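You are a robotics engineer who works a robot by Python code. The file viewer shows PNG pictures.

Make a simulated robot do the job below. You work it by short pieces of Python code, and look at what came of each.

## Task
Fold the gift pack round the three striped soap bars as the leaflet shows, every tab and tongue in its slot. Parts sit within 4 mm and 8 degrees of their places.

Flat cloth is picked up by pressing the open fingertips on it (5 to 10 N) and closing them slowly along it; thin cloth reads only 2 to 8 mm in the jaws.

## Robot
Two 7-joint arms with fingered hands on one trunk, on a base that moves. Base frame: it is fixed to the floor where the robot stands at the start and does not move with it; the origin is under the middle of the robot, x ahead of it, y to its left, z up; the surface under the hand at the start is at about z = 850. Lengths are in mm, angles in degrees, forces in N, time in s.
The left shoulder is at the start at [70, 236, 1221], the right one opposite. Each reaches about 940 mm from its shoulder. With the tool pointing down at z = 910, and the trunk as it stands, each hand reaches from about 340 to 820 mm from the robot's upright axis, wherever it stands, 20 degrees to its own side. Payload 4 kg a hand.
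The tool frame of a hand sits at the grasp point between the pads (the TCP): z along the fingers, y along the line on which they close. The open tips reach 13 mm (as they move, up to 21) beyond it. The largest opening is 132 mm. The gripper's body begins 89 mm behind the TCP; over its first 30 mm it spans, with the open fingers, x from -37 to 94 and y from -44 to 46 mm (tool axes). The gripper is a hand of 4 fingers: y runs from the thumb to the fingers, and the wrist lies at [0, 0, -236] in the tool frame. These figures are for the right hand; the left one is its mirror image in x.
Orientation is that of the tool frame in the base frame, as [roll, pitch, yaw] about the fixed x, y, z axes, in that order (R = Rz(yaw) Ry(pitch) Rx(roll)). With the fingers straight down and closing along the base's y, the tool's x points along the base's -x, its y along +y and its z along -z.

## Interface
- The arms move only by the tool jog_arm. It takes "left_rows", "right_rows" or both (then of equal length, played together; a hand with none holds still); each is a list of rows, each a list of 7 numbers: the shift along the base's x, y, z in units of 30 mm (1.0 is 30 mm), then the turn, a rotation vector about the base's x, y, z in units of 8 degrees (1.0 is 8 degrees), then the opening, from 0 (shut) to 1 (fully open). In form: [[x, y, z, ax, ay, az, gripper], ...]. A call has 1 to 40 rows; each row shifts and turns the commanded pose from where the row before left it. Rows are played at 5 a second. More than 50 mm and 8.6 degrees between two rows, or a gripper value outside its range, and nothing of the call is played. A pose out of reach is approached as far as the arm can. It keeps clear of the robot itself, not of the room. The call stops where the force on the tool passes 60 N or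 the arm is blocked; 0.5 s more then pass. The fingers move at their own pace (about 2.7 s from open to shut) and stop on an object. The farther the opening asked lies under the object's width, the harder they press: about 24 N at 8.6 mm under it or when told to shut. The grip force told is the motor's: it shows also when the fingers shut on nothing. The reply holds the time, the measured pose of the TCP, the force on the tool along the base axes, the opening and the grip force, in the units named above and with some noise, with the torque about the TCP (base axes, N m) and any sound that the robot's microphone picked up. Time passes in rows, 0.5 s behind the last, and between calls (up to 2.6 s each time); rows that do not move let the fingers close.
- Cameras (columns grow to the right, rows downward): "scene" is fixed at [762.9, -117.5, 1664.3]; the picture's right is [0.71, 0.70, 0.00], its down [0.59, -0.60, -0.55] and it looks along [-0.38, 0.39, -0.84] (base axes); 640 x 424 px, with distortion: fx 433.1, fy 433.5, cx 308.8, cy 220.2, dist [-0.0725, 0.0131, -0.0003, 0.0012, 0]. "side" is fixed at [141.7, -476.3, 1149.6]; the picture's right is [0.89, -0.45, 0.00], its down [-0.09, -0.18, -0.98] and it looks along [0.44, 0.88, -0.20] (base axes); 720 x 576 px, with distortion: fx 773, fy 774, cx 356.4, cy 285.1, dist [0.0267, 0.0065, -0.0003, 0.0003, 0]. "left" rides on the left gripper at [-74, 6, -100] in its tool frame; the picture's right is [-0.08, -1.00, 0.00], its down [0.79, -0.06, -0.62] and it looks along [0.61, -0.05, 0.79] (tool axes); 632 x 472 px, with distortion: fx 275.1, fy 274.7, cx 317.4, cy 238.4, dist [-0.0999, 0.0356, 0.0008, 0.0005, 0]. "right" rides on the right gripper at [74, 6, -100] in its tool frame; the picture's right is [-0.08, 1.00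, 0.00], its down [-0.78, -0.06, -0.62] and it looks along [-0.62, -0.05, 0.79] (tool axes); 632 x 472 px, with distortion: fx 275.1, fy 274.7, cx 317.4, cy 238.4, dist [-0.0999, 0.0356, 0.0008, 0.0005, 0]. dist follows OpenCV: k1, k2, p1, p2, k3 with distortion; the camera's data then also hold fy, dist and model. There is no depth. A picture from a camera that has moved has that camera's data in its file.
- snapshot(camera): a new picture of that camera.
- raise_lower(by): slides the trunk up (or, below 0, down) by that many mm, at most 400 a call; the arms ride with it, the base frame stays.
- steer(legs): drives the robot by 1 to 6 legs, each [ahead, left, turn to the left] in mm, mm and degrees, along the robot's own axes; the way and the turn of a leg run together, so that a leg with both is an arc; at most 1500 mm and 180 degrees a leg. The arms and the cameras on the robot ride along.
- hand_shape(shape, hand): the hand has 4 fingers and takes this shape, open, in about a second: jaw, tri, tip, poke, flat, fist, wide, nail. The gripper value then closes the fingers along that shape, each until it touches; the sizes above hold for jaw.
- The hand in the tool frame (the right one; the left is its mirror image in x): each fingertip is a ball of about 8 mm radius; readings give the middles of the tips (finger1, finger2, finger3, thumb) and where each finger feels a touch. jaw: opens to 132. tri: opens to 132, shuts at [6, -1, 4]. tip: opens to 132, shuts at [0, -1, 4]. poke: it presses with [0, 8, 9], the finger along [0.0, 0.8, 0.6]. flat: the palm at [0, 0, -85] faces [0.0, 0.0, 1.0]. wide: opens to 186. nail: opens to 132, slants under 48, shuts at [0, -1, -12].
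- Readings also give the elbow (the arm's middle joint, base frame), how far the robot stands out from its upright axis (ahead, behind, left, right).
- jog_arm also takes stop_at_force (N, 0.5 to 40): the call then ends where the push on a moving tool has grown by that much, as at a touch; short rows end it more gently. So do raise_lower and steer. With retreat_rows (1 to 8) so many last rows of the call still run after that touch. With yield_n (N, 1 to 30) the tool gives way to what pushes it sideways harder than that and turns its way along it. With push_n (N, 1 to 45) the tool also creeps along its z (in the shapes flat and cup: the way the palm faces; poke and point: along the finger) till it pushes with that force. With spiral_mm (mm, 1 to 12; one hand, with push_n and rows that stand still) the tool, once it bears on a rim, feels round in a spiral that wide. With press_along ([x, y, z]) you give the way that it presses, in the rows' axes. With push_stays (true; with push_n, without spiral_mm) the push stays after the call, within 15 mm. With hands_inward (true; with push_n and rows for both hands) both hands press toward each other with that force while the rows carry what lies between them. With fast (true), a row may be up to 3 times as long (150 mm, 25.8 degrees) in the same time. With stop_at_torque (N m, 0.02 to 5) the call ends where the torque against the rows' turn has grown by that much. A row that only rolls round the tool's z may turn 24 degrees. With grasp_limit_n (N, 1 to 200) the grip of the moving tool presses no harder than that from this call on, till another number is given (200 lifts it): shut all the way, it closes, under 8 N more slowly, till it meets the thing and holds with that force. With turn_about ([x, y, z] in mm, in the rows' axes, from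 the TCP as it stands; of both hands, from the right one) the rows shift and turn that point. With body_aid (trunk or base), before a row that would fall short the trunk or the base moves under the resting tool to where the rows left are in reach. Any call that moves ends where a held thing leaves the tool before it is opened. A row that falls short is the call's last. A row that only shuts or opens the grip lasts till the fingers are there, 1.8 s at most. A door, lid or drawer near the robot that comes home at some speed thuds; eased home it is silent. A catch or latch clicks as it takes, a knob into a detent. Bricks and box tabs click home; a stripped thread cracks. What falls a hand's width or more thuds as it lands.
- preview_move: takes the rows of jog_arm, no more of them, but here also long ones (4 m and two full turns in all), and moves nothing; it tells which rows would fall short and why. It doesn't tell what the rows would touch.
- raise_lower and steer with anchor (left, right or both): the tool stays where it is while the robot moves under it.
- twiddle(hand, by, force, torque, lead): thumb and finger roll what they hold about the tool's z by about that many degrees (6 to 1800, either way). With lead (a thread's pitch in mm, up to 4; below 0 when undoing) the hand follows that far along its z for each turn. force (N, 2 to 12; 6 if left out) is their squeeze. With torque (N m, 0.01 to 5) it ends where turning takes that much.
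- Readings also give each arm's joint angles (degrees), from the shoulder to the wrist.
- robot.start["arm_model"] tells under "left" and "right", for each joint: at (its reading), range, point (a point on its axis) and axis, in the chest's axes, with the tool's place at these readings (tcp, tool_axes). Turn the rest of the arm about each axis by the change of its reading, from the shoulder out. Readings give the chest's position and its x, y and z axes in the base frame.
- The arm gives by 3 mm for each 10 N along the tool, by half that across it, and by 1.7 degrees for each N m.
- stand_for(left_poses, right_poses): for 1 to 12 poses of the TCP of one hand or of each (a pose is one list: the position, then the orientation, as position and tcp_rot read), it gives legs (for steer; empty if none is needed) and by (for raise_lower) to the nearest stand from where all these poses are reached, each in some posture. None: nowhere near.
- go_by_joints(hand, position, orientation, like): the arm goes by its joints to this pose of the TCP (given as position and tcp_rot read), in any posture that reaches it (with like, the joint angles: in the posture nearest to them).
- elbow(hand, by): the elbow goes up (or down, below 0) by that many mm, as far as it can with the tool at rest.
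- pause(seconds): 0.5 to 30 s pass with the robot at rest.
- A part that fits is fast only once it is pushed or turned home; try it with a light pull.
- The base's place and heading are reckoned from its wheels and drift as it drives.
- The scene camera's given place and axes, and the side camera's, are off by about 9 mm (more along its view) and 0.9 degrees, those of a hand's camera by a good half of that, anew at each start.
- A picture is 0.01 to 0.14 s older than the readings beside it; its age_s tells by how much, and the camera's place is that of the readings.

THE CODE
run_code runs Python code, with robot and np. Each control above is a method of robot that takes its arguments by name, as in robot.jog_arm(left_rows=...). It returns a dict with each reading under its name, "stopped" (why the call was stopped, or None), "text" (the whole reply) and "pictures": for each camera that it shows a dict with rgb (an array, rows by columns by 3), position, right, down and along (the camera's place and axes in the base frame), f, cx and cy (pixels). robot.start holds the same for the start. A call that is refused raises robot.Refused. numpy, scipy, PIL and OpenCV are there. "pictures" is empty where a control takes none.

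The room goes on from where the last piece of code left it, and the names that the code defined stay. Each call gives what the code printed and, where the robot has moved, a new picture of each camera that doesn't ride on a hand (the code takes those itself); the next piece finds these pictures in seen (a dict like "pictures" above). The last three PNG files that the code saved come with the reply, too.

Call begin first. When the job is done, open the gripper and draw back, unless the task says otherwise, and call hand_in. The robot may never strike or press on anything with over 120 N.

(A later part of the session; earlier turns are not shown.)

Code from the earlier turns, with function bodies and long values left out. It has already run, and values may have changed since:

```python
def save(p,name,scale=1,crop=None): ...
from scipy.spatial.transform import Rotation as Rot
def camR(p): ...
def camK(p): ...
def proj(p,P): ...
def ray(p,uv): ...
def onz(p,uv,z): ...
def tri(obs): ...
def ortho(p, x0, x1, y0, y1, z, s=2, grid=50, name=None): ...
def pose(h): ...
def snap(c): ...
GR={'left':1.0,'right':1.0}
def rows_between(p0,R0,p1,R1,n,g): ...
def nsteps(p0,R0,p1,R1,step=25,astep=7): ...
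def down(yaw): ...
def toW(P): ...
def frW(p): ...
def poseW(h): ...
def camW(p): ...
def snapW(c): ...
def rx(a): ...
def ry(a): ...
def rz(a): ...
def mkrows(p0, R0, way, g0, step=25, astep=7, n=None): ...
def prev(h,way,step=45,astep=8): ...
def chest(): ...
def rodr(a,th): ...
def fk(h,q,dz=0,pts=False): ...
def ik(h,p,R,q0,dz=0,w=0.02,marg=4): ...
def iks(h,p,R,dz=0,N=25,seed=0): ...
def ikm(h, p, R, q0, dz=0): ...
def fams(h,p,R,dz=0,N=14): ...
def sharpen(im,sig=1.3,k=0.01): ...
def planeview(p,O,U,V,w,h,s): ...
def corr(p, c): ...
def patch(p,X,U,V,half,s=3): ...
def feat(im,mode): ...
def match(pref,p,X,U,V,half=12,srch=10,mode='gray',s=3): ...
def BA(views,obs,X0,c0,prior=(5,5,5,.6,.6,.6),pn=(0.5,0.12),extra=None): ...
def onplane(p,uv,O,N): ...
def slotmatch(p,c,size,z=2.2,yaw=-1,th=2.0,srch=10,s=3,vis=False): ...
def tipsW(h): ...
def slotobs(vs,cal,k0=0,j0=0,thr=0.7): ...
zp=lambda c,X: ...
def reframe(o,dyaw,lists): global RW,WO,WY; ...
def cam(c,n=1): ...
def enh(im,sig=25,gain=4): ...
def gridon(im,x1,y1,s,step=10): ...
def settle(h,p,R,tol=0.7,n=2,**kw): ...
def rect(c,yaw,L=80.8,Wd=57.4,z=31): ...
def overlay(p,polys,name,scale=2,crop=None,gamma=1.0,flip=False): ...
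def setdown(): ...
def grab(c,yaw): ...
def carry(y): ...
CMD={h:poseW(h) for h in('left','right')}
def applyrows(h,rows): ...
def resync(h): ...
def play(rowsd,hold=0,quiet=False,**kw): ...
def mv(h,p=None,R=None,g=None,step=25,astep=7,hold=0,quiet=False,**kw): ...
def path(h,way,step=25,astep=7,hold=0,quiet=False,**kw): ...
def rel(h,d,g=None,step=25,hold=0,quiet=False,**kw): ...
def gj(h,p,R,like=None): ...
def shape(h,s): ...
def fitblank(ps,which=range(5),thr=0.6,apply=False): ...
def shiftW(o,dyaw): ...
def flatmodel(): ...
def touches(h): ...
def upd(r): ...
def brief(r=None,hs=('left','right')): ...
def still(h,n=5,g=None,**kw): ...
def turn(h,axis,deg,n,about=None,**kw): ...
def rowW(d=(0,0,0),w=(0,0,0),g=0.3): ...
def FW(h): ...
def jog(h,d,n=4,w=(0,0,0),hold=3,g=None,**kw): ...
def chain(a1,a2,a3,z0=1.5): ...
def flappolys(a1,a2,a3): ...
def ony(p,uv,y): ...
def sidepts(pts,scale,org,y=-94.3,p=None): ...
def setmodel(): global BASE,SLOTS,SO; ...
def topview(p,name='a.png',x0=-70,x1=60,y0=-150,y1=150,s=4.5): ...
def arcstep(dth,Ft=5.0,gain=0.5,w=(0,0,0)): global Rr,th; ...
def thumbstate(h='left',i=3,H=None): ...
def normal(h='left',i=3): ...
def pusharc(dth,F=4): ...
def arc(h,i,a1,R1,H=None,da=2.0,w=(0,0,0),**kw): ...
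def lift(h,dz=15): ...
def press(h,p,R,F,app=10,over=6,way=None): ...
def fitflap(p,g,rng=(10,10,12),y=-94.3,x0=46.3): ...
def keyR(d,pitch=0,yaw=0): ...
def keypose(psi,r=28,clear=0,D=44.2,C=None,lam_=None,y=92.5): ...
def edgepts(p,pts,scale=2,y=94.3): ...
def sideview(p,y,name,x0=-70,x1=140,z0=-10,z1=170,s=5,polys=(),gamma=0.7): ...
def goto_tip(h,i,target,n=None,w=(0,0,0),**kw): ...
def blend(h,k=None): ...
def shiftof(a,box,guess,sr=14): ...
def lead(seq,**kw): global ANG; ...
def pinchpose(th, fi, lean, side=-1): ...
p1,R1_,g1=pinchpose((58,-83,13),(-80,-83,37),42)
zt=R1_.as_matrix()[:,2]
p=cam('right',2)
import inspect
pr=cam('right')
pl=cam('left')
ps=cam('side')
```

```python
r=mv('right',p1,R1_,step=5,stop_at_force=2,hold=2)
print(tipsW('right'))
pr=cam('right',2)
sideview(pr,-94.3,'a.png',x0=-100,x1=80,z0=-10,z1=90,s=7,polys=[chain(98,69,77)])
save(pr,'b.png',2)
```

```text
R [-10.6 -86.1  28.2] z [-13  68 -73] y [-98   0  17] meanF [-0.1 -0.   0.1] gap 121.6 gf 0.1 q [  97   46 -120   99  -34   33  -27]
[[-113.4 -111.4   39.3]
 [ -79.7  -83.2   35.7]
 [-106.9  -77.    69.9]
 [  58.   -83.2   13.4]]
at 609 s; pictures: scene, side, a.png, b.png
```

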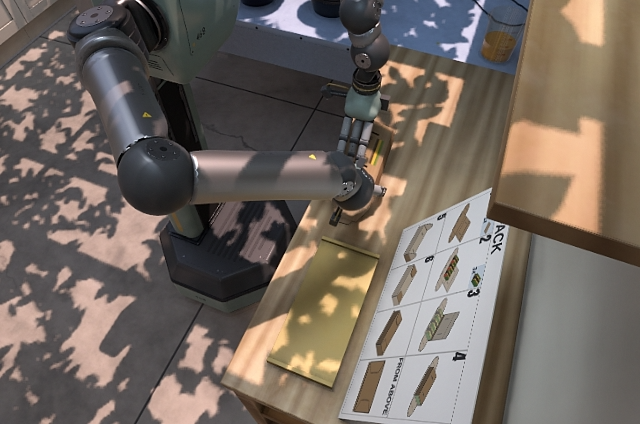

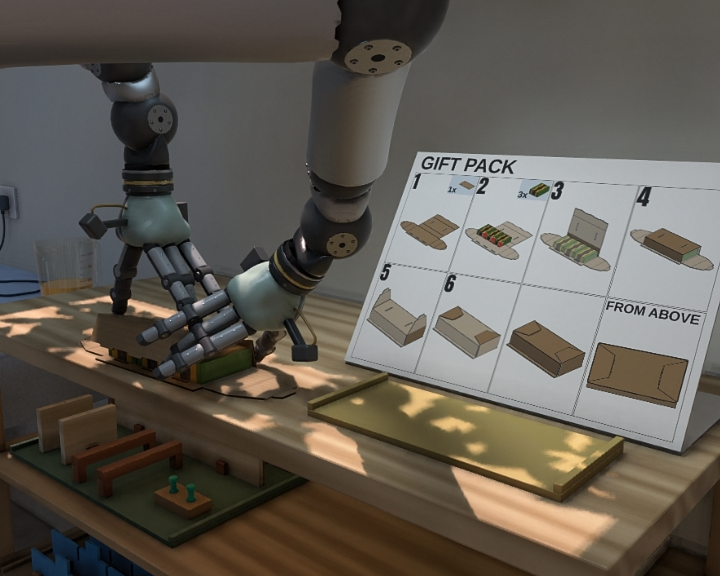

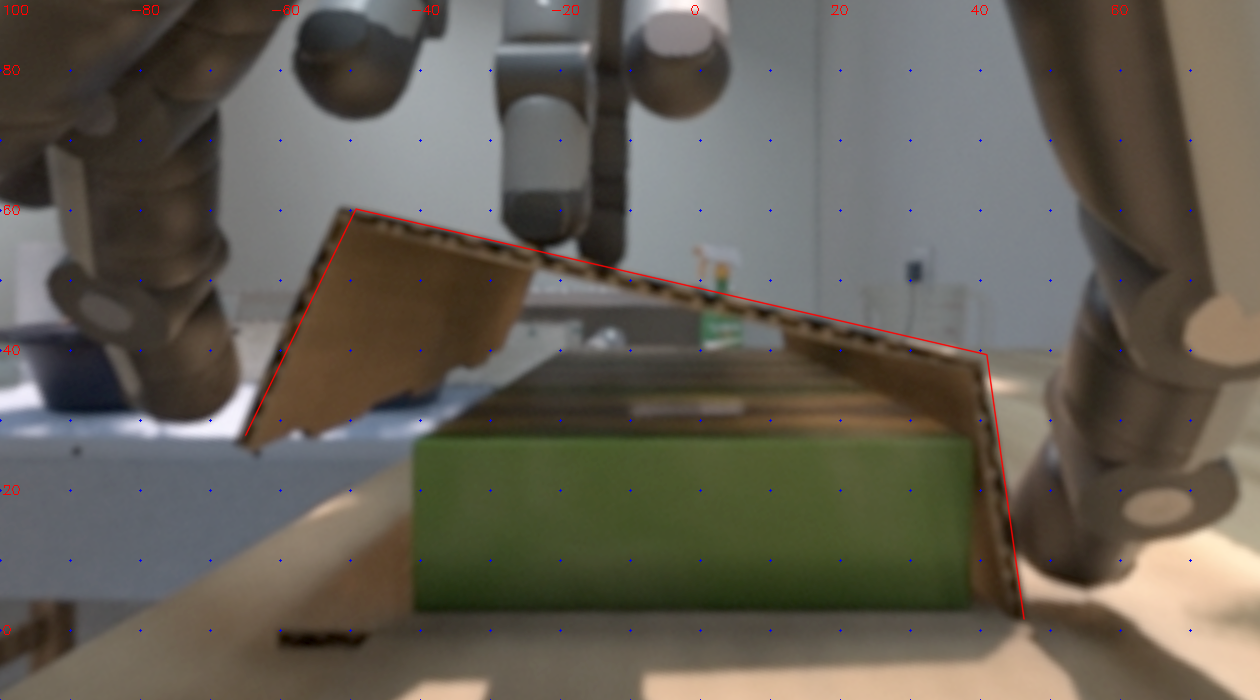

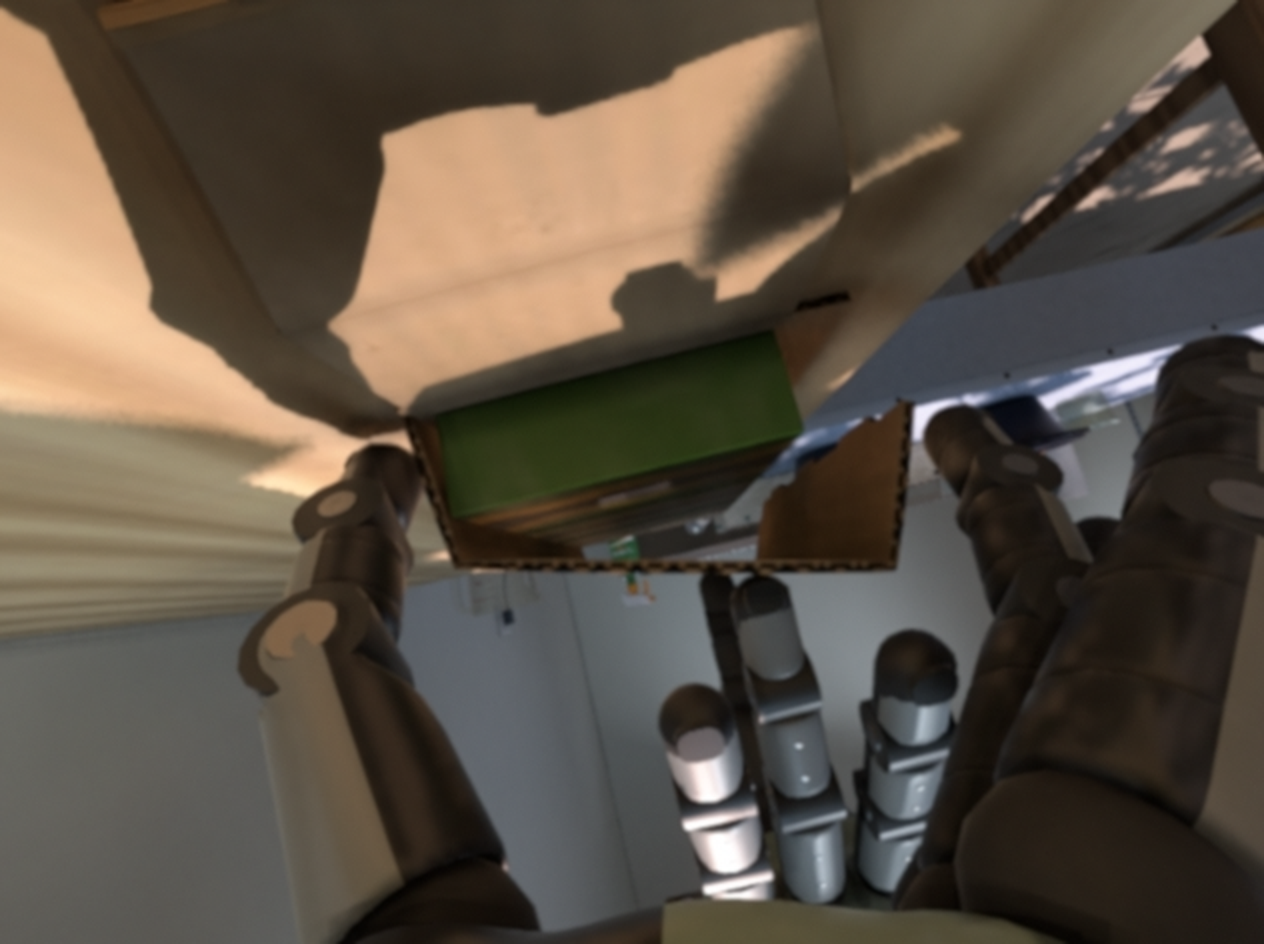

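```python
def prof(polys=(),name='a.png',n=2,s=7):
    pr=cam('right',n); sideview(pr,-94.3,name,x0=-100,x1=80,z0=-10,z1=90,s=s,polys=polys); return pr
def both(pR,RR,gR,dl,n=8,hold=3,gl=None,**kw):
    p0,R0=CMD['right']; rows,_=mkrows(p0,R0,[(pR,RR,gR)],GR['right'],n=n)
    L=[rowW(np.array(dl,float)/len(rows),g=GR['left'] if gl is None else gl) for _ in rows]
    return play({'right':rows,'left':L},hold=hold,**kw)
pp,RR,gg=pinchpose((56,-83,16),(-68,-83,35),42)
r=both(pp,RR,gg,(2,0,-1),n=8,stop_at_force=8)
print(tipsW('right')[[1,3]],tipsW('left')[[1,3]])
pr=prof([chain(90,90,90)])
```

```text
R [ -7.  -86.4  29.3] z [-12  67 -73] y [-99   0  16] meanF [-1.  -0.  -0.1] gap 108.2 gf 0.1 q [  97   46 -120  100  -33   32  -27]
    touch tool [None, [1.2, 56.5, 5.3], None, None] W [None, [-63.6, -83.7, 33.5], None, None]
L [-26.1   9.9  68. ] z [   0    0 -100] y [   0 -100    0] meanF [ 0.  -0.6  1.9] gap 131.8 gf 0.1 q [ 118    4 -124  101  -54   21   98]
    touch tool [None, None, None, [-2.5, -73.7, 12.4]] W [None, None, None, [-28.8, 83.6, 55.6]]
STOPPED stopped in row 11 (right hand): the held thing left the tool; the commanded pose is now the measured one
[[-70.6 -83.1  35.1]
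 [ 54.4 -84.2  16. ]] [[-26.1 -63.8  62.8]
 [-26.8  83.3  62.8]]
at 612 s; pictures: scene, side, a.png
```

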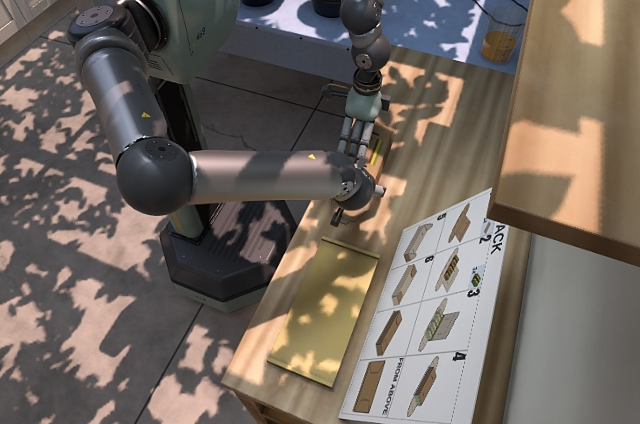

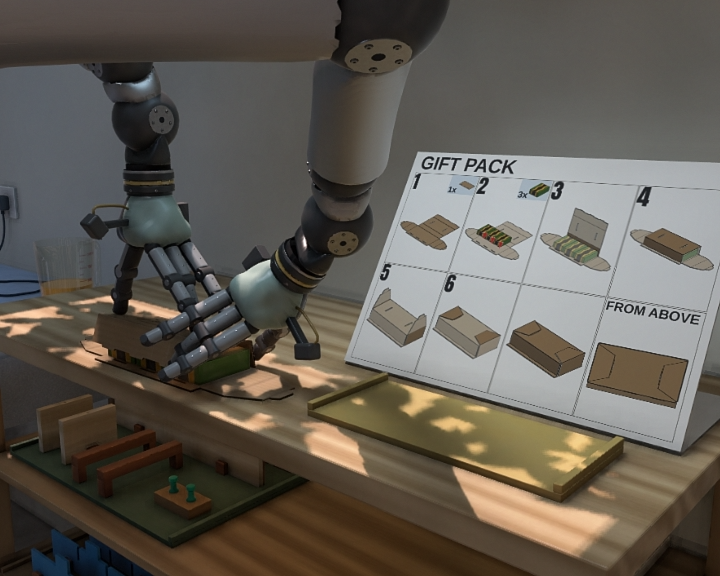

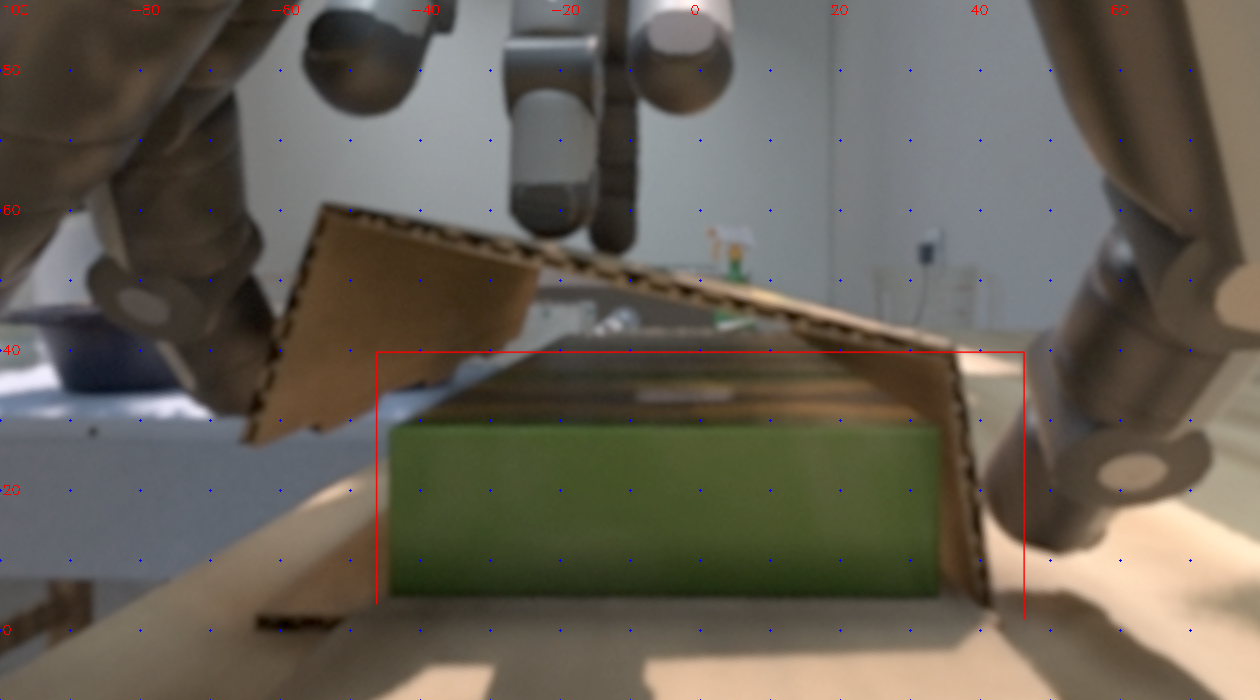

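```python
def step2(dR,dgap=0,dL=(0,0,0),wR=(0,0,0),n=5,hold=3,**kw):
    g0=GR['right']; k=int(abs(dgap)//3.2) if dgap else 0
    n=max(n,k)
    gs=[g0]*(n+2)
    if k:
        idx=np.linspace(1,n+1,k+1)[1:].round().astype(int)
        for j,i in enumerate(idx):
            for m in range(i,n+2): gs[m]=g0+dgap/132*(j+1)/k
    Rr=[rowW(np.array(dR,float)/n if i<n else (0,0,0),np.array(wR,float)/n if i<n else (0,0,0),gs[i]) for i in range(n+2)]
    Ll=[rowW(np.array(dL,float)/n if i<n else (0,0,0),g=GR['left']) for i in range(n+2)]
    r=play({'right':Rr,'left':Ll},hold=hold,**kw)
    print('tips R',tipsW('right')[[1,3]].tolist(),'L',tipsW('left')[[1,3]].round(1).tolist()); return r
r=step2((3.5,0,-1.5),-10,(1,0,-2),wR=(0,-1,0))
pr=prof([chain(90,90,90)+[-4.7,1]])
```

```text
R [ -3.7 -86.2  28.5] z [-10  67 -73] y [-99   0  14] meanF [0.1 0.3 0.2] gap 94.7 gf 0.4 q [  97   46 -120  100  -33   31  -28]
    touch tool [None, [-0.4, 49.3, 5.0], None, [1.5, -47.9, 4.9]] W [None, [-53.0, -82.6, 32.0], None, [43.0, -83.9, 17.2]]
L [-24.2  11.1  66.8] z [   0    0 -100] y [   0 -100    0] meanF [ 0.6 -0.4  0.8] gap 131.9 gf 0.1 q [ 118    5 -124  101  -54   21   97]
    touch tool [None, None, None, [-1.6, -76.4, 12.3]] W [None, None, None, [-26.0, 87.5, 54.5]]
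tips R [[-59.86552201184277, -83.08797742477178, 33.04181391122517], [51.65681095465124, -83.34943348476494, 17.496367940165435]] L [[-24.2, -62.6, 61.6], [-24.8, 87.1, 63.0]]
at 614 s; pictures: scene, side, a.png
```

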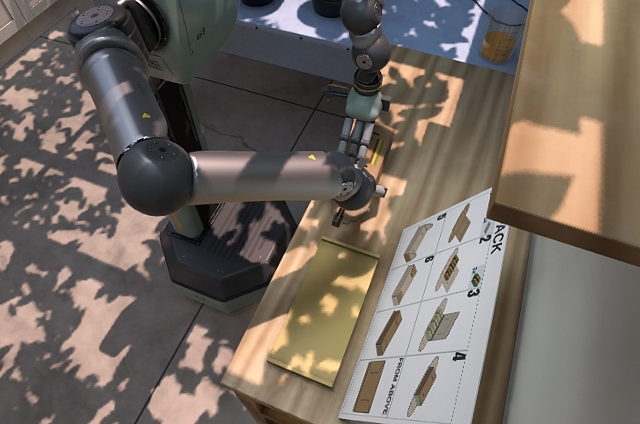

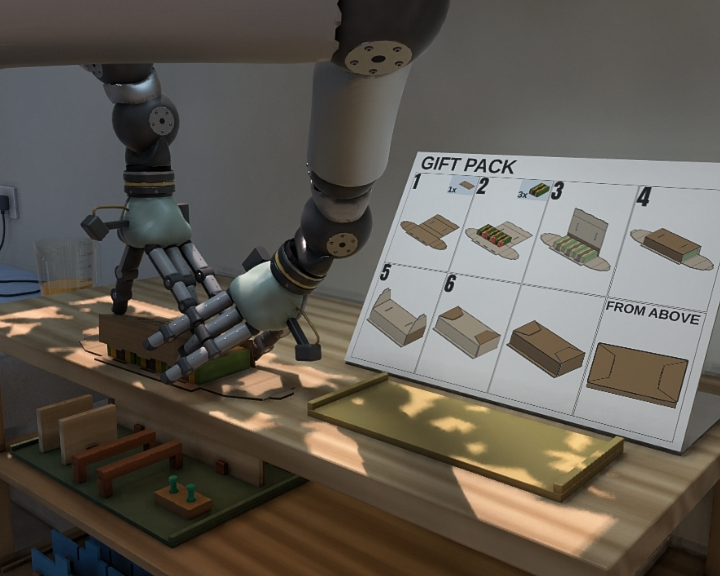

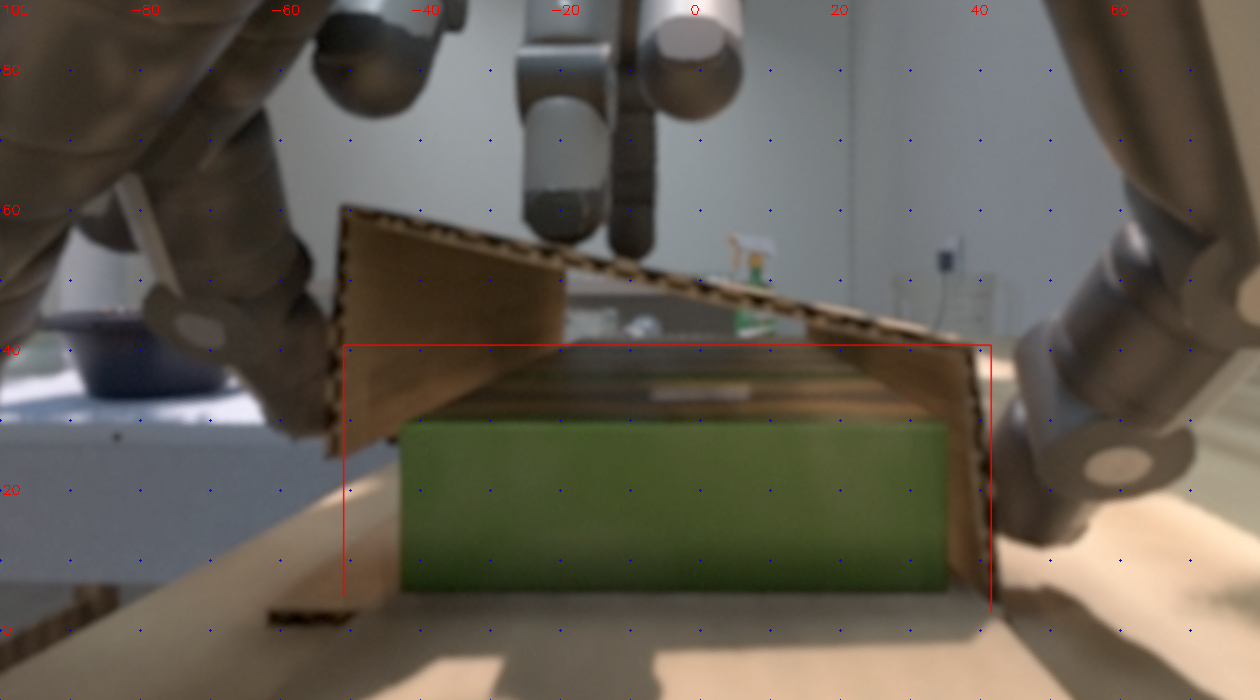

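```python
r=step2((1.5,0,-4.5),0,(1,0,-7.5),wR=(0,-5.5,0),n=8)
pr=prof([chain(90,90,90)+[-3.8,2]])
```

```text
R [ -2.4 -87.3  23.1] z [ -3  68 -74] y [-100    0    5] meanF [-1.2  0.1 -0.6] gap 95.7 gf 0.4 q [  96   48 -120  102  -31   26  -30]
    touch tool [None, [0.0, 50.7, 4.9], None, None] W [None, [-53.2, -83.9, 21.8], None, None]
L [-23.2  10.8  59.1] z [   0    0 -100] y [   0 -100    0] meanF [-0.1 -0.3  1.6] gap 130.6 gf 0.2 q [ 117    4 -124  101  -54   20   97]
    touch tool [None, [-1.6, 73.7, 12.5], None, [-0.4, -75.9, 12.2]] W [None, [-24.4, -62.9, 46.6], None, [-23.8, 86.7, 46.9]]
tips R [[-59.062469753138146, -83.70688822018366, 22.955536125444027], [53.72850009023553, -85.25414517742996, 18.065432067304563]] L [[-23.2, -62.9, 53.9], [-23.0, 86.8, 56.3]]
at 617 s; pictures: scene, side, a.png
```

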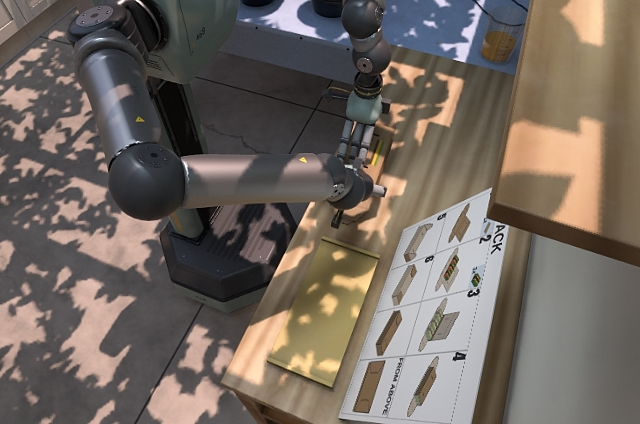

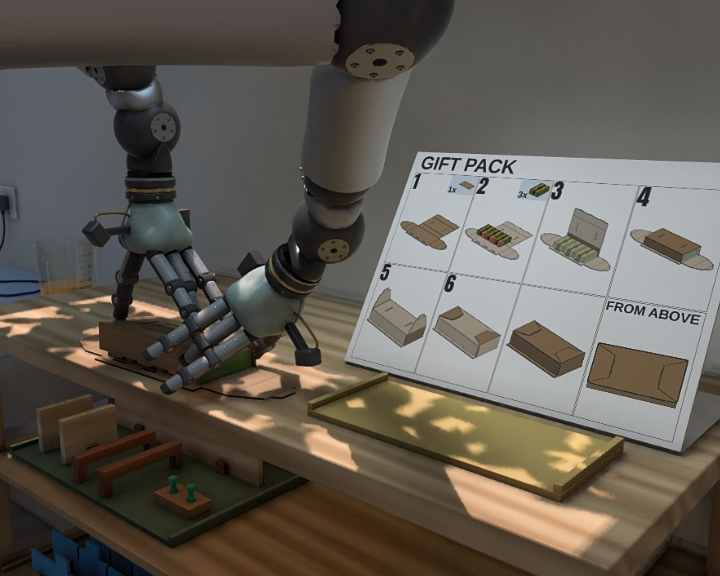

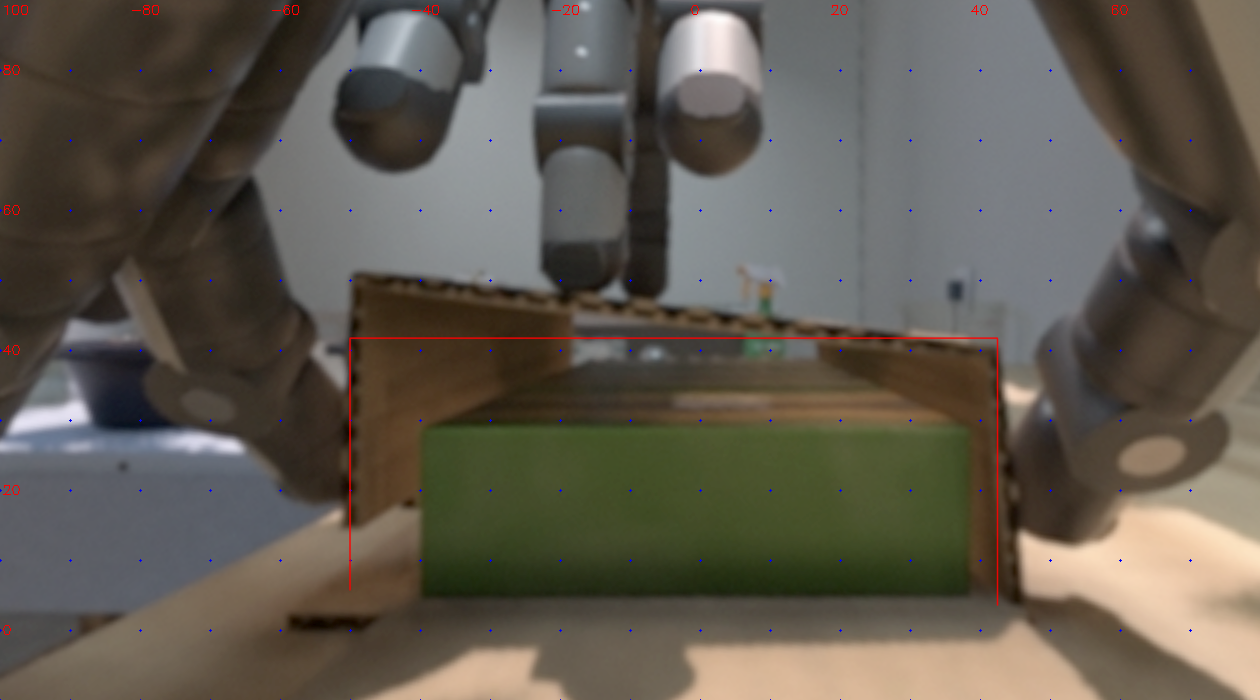

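```python
r=step2((1.7,0,-2.5),-3.3,(0.3,0,-3.6),wR=(0,-2.6,0),n=6)
pr=prof([chain(90,90,90)+[-1,1.5]])
pl=cam('left',2); save(pl,'b.png',2)
```

```text
R [ -1.9 -85.4  22. ] z [ -2  67 -74] y [-100    0    3] F [-2.  -0.8 -0.8] gap 98.4 gf 0.1 q [  96   48 -120  103  -30   25  -31]
    touch tool [None, [0.1, 50.8, 6.6], None, None] W [None, [-52.9, -80.9, 18.8], None, None]
L [-22.8  10.9  58.8] z [   0    0 -100] y [   0 -100    0] F [-0.6  1.1  1.5] gap 131.3 gf 0.1 q [ 117    4 -124  100  -54   20   97]
    touch tool [None, [-1.0, 73.8, 12.6], None, [-1.0, -73.2, 12.4]] W [None, [-23.4, -62.9, 46.2], None, [-24.0, 84.1, 46.4]]
STOPPED stopped in row 3 (right hand): the held thing left the tool; the commanded pose is now the measured one
tips R [[-59.93007267320822, -82.27317270182228, 20.4123623620767], [55.562500900720345, -84.21944901350494, 18.24500041969582]] L [[-22.4, -63.3, 52.6], [-23.3, 84.2, 54.9]]
at 618 s; pictures: scene, side, a.png, b.png
```

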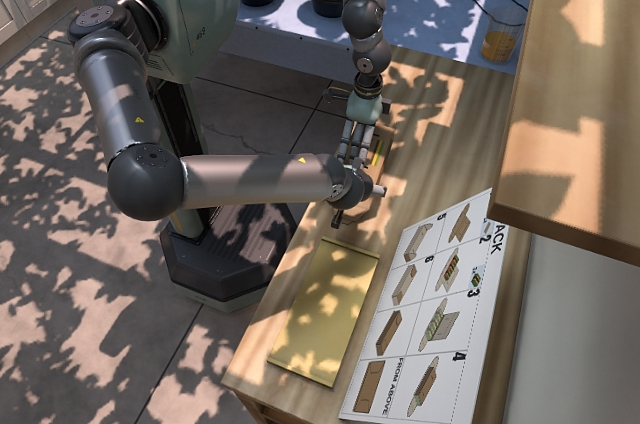

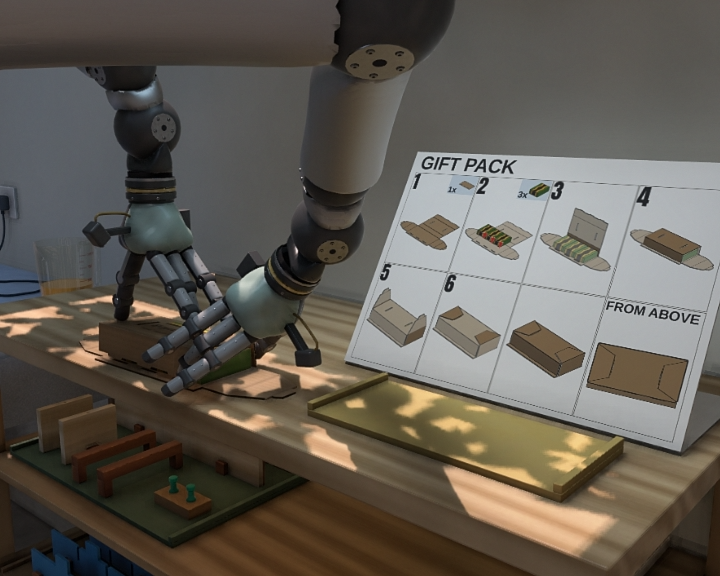

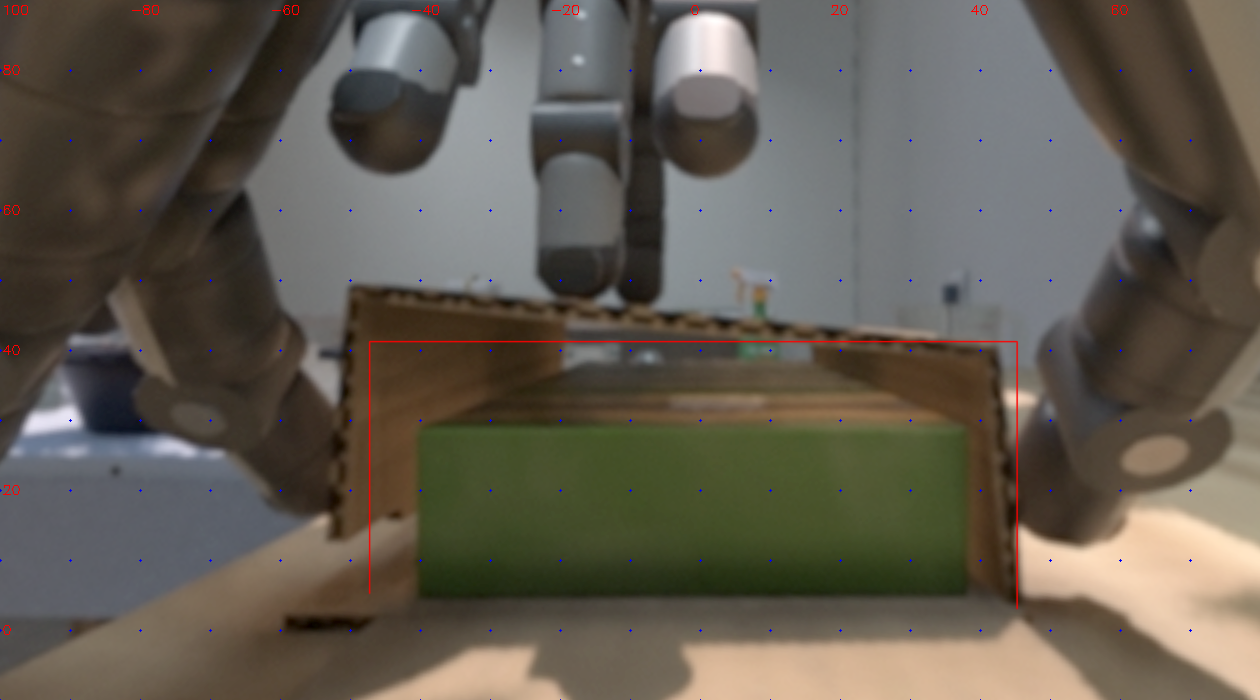

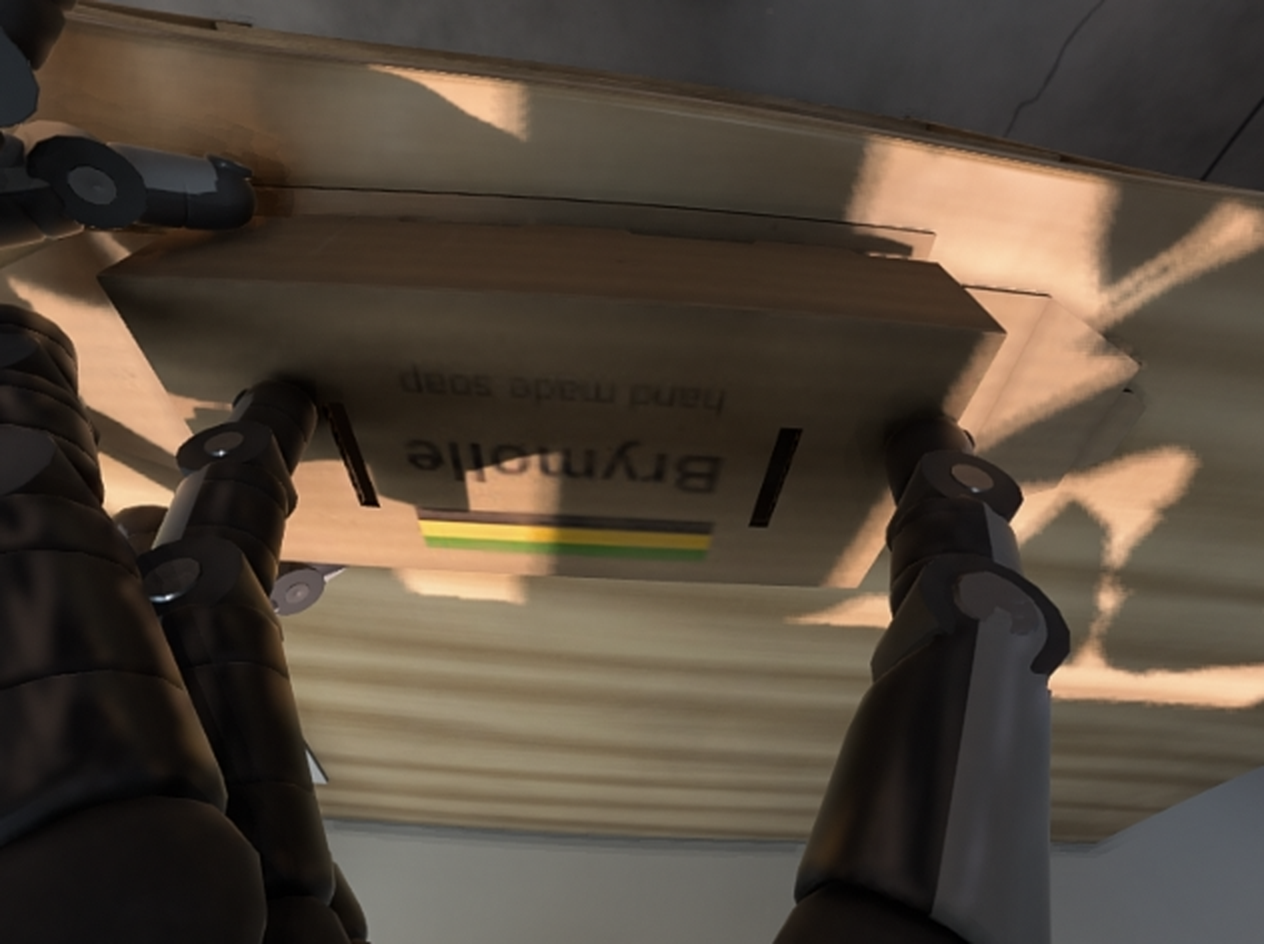

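```python
print(GR, CMD['right'][0], CMD['left'][0])
GR['right']=92/132
r=step2((1.5,0,-1.0),0,(0.2,0,-1.5),wR=(0,-1.0,0),n=3)
pr=prof([chain(90,90,90)+[-1,1.5]])
```

```text
{'left': 1.0, 'right': 0.7132363640035349} [ -1.9 -85.4  22. ] [-22.8  10.9  58.8]
R [  0.5 -86.   21.3] z [ -1  68 -74] y [-100    0    2] meanF [-0.8 -0.4  0.2] gap 92.1 gf 2.4 q [  96   49 -120  103  -30   24  -32]
    touch tool [None, [-0.6, 49.1, 5.1], None, [0.4, -44.7, 4.4]] W [None, [-48.7, -82.1, 18.8], None, [45.1, -83.4, 17.0]]
L [-22.5  10.5  57.3] z [   1    0 -100] y [   0 -100    0] meanF [1.1 0.9 1.2] gap 131.4 gf 0.1 q [ 116    4 -124  100  -54   20   97]
    touch tool [None, [-1.5, 74.4, 12.6], None, [-1.2, -72.9, 13.2]] W [None, [-23.8, -63.9, 44.4], None, [-23.8, 83.4, 44.3]]
tips R [[-55.16750741499907, -82.1394190645065, 17.964159453712803], [54.43791509818422, -83.56102578980078, 17.323542543867838]] L [[-22.4, -63.5, 52.0], [-23.0, 83.3, 52.4]]
at 620 s; pictures: scene, side, a.png
```

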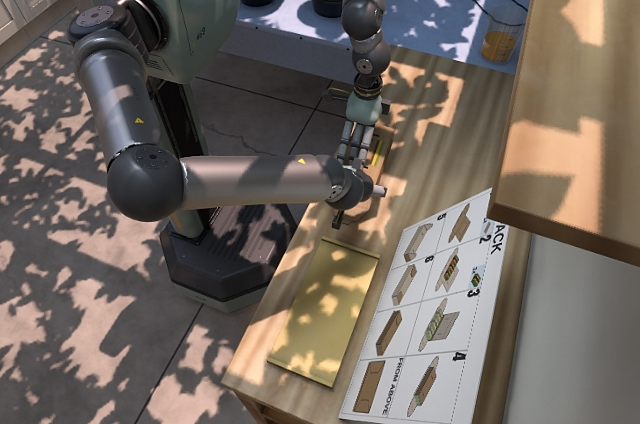

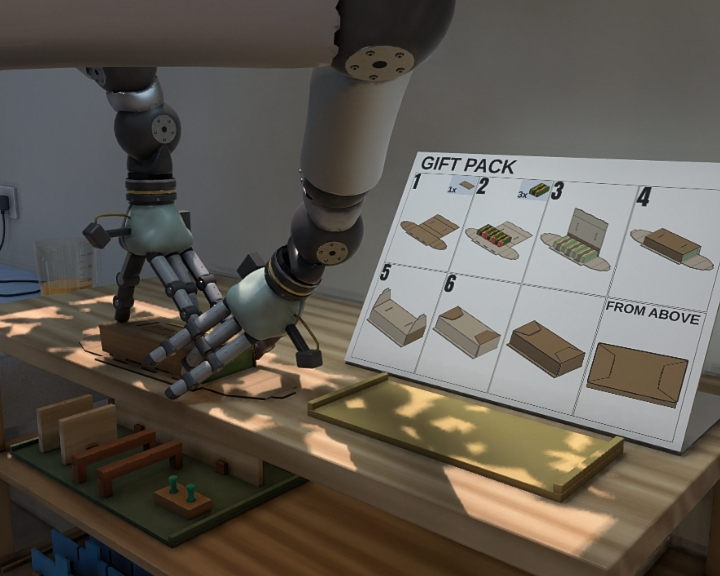

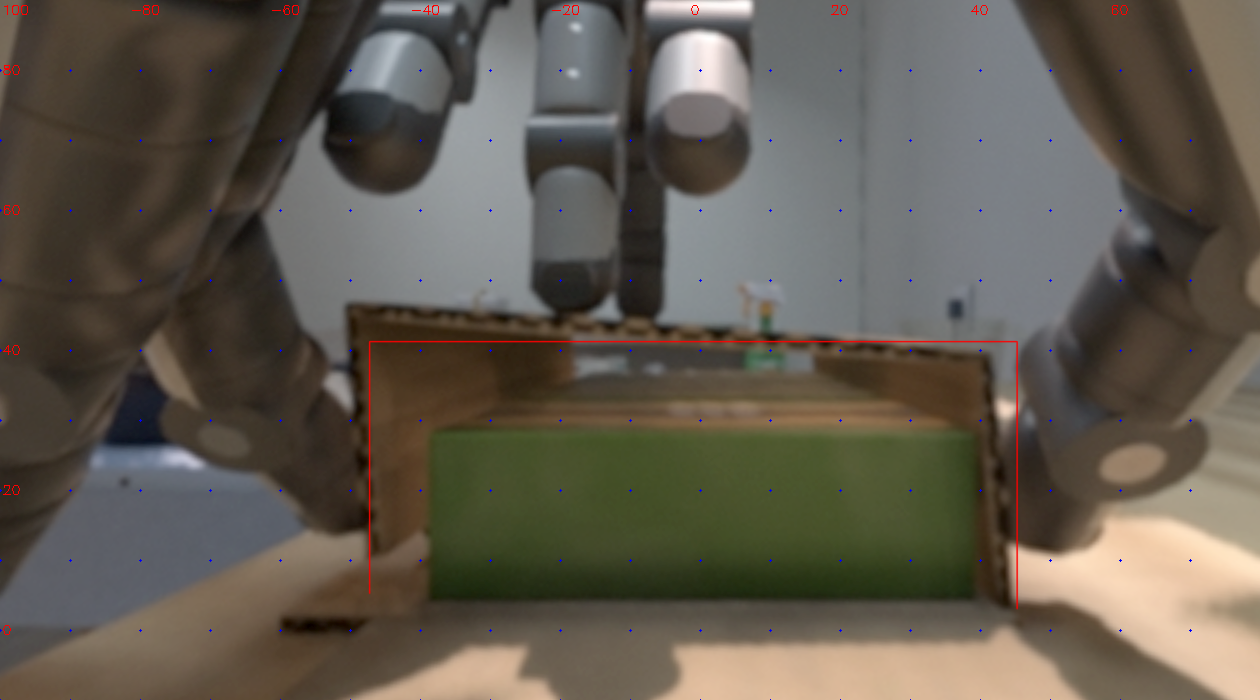

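```python
r=step2((0,0,-2.0),0,(0,0,-5.5),wR=(0,-2.2,0),n=8,stop_at_force=8)
print(r['text'][-600:])
pr=prof([chain(90,90,90)+[-1,1.5]])
pl=cam('left',2); save(pl,'b.png',2)
```

```text
R [ -0.7 -87.4  20.4] z [  2  68 -74] y [-100    0   -2] meanF [-0.8  0.1  0.6] gap 92.0 gf 1.6 q [  96   49 -120  104  -29   22  -33]
    touch tool [None, [0.2, 48.5, 4.7], None, [0.0, -45.1, 3.5]] W [None, [-49.1, -84.4, 15.7], None, [44.5, -84.9, 18.9]]
L [-23.4  10.1  53.7] z [   1    0 -100] y [   0 -100    0] meanF [ 0.3 -0.4  2.5] gap 131.3 gf 0.1 q [ 116    4 -124  100  -54   20   97]
    touch tool [None, [-0.2, 73.8, 13.0], None, [-0.1, -73.6, 12.2]] W [None, [-23.3, -63.7, 40.6], None, [-23.5, 83.7, 41.6]]
   > heard: click, click, click
tips R [[-56.14945310028698, -83.61057327367268, 14.77950789535984], [53.39271806626633, -84.77670117744874, 18.643816608386594]] L [[-23.3, -63.9, 48.6], [-23.7, 83.2, 50.1]]
9.2], [0.2, -54.0, 3.9]]
right_touch: [-, [0.2, 48.5, 4.7], -, [0.0, -45.1, 3.5]]
right_joint angles: [95.7, 49.4, -119.7, 104.2, -29.0, 22.1, -33.0]
right_elbow: [367.3, -44.5, 1229.2]
left joints allow a turn about the tool's z of: [280.0, -80.0]
right joints allow a turn about the tool's z of: [220.0, -150.0]
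trunk travel left (down, up): [-702.0, 238.0]
robot x, y, heading: [-108.1, 283.1, 22.4]
stands out: [595.0, 288.0, 308.0, 565.0]
chest position: [-102.6, 283.4, 1222.2]
chest axes: [[0.9259, 0.3778, -0.0036], [-0.3778, 0.9259, 0.0012], [0.0038, 0.0003, 1.0]]
heard: click, click, click
at 623 s; pictures: scene, side, a.png, b.png
```

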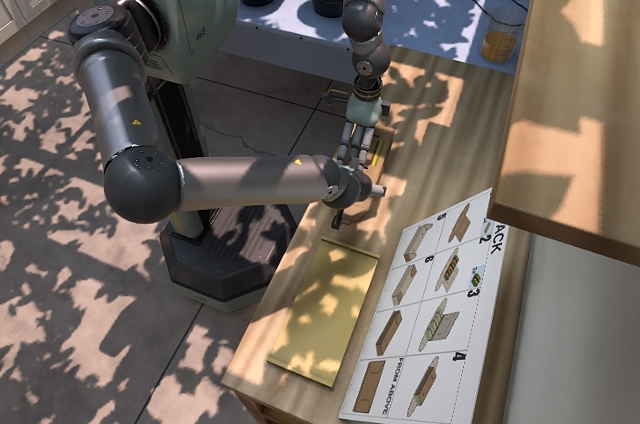

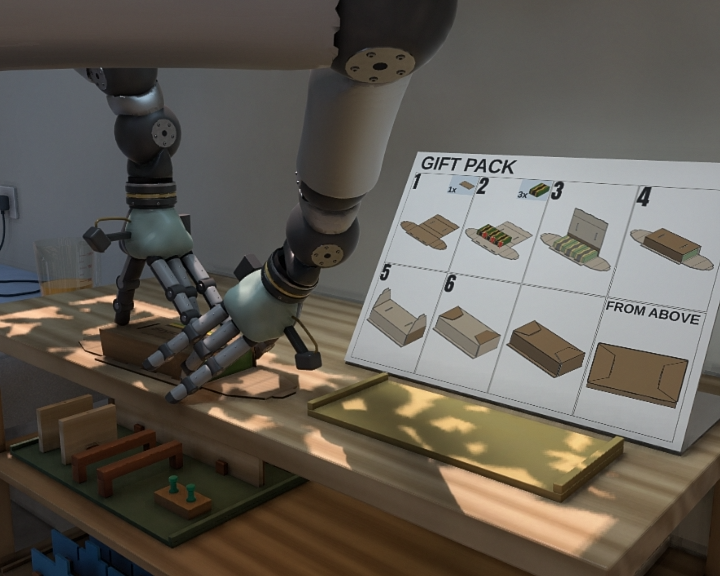

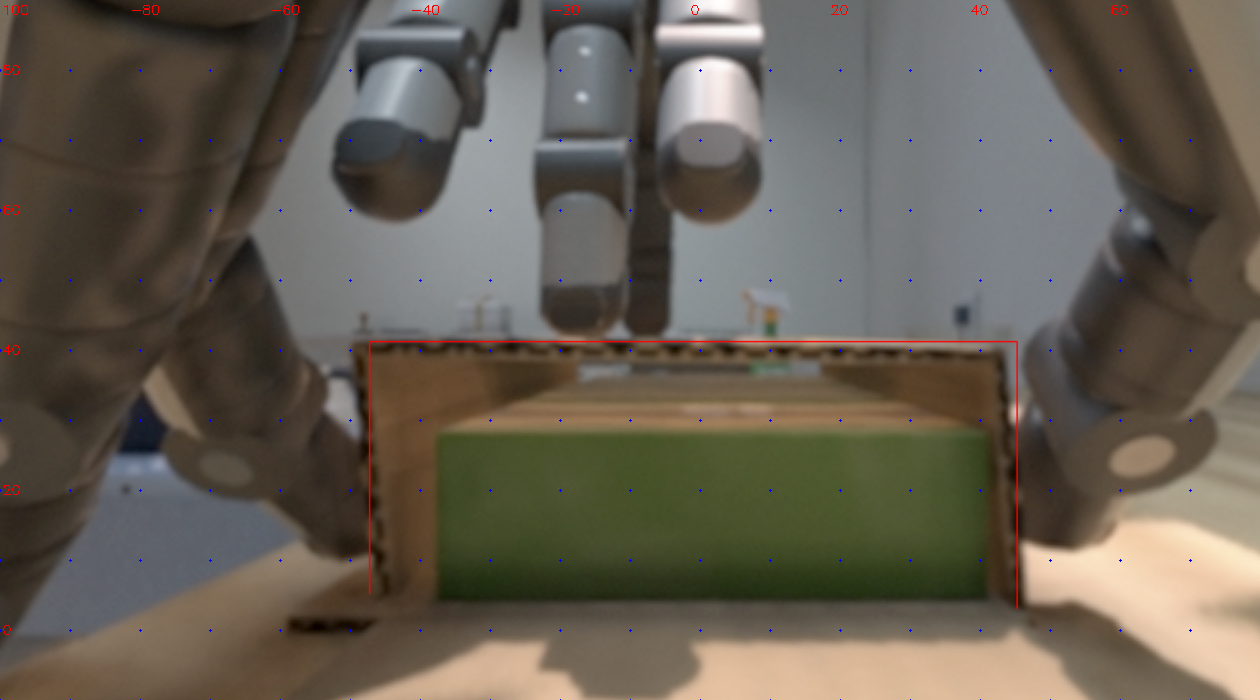

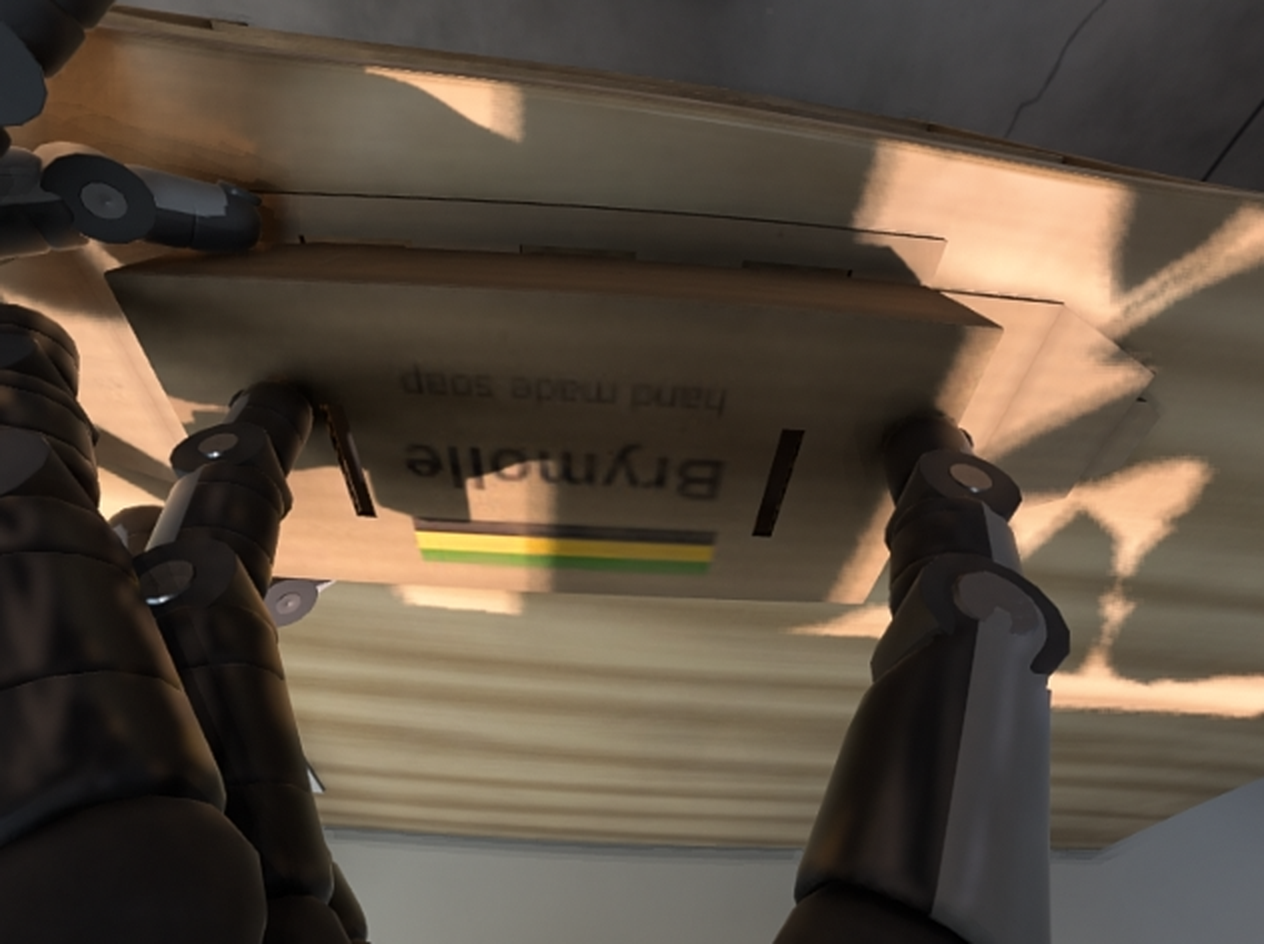

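```python
r=jog('left',(0,0,-1.5),n=3,stop_at_force=8)
r=still('right',5,g=0.85)
if r['stopped']: r=still('right',5,g=0.85)
pr=prof([chain(90,90,90)+[-1,0.5]],name='b.png')
r=jog('left',(0,0,5),n=5)
pr=prof([chain(90,90,90)+[-1,0.5]])
```

```text
L [-23.1   9.3  51.6] z [   1    0 -100] y [   0 -100    0] meanF [-0.5 -0.   5.2] gap 132.1 gf 0.1 q [ 116    4 -124  100  -54   20   97]
    touch tool [None, [0.4, 74.2, 11.8], None, [-0.4, -74.1, 12.7]] W [None, [-22.4, -64.9, 39.5], None, [-23.5, 83.4, 39.2]]
R [ -0.8 -87.4  20.7] z [  2  68 -74] y [-100    0   -2] meanF [-0.3 -0.2 -0.1] gap 111.9 gf 0.1 q [  96   49 -120  104  -29   22  -33]
L [-22.5   9.8  55. ] z [   0    0 -100] y [   0 -100    0] meanF [ 0.   0.  -0.1] gap 131.3 gf 0.1 q [ 116    4 -124  100  -54   20   97]
at 629 s; pictures: scene, side, b.png, a.png
```

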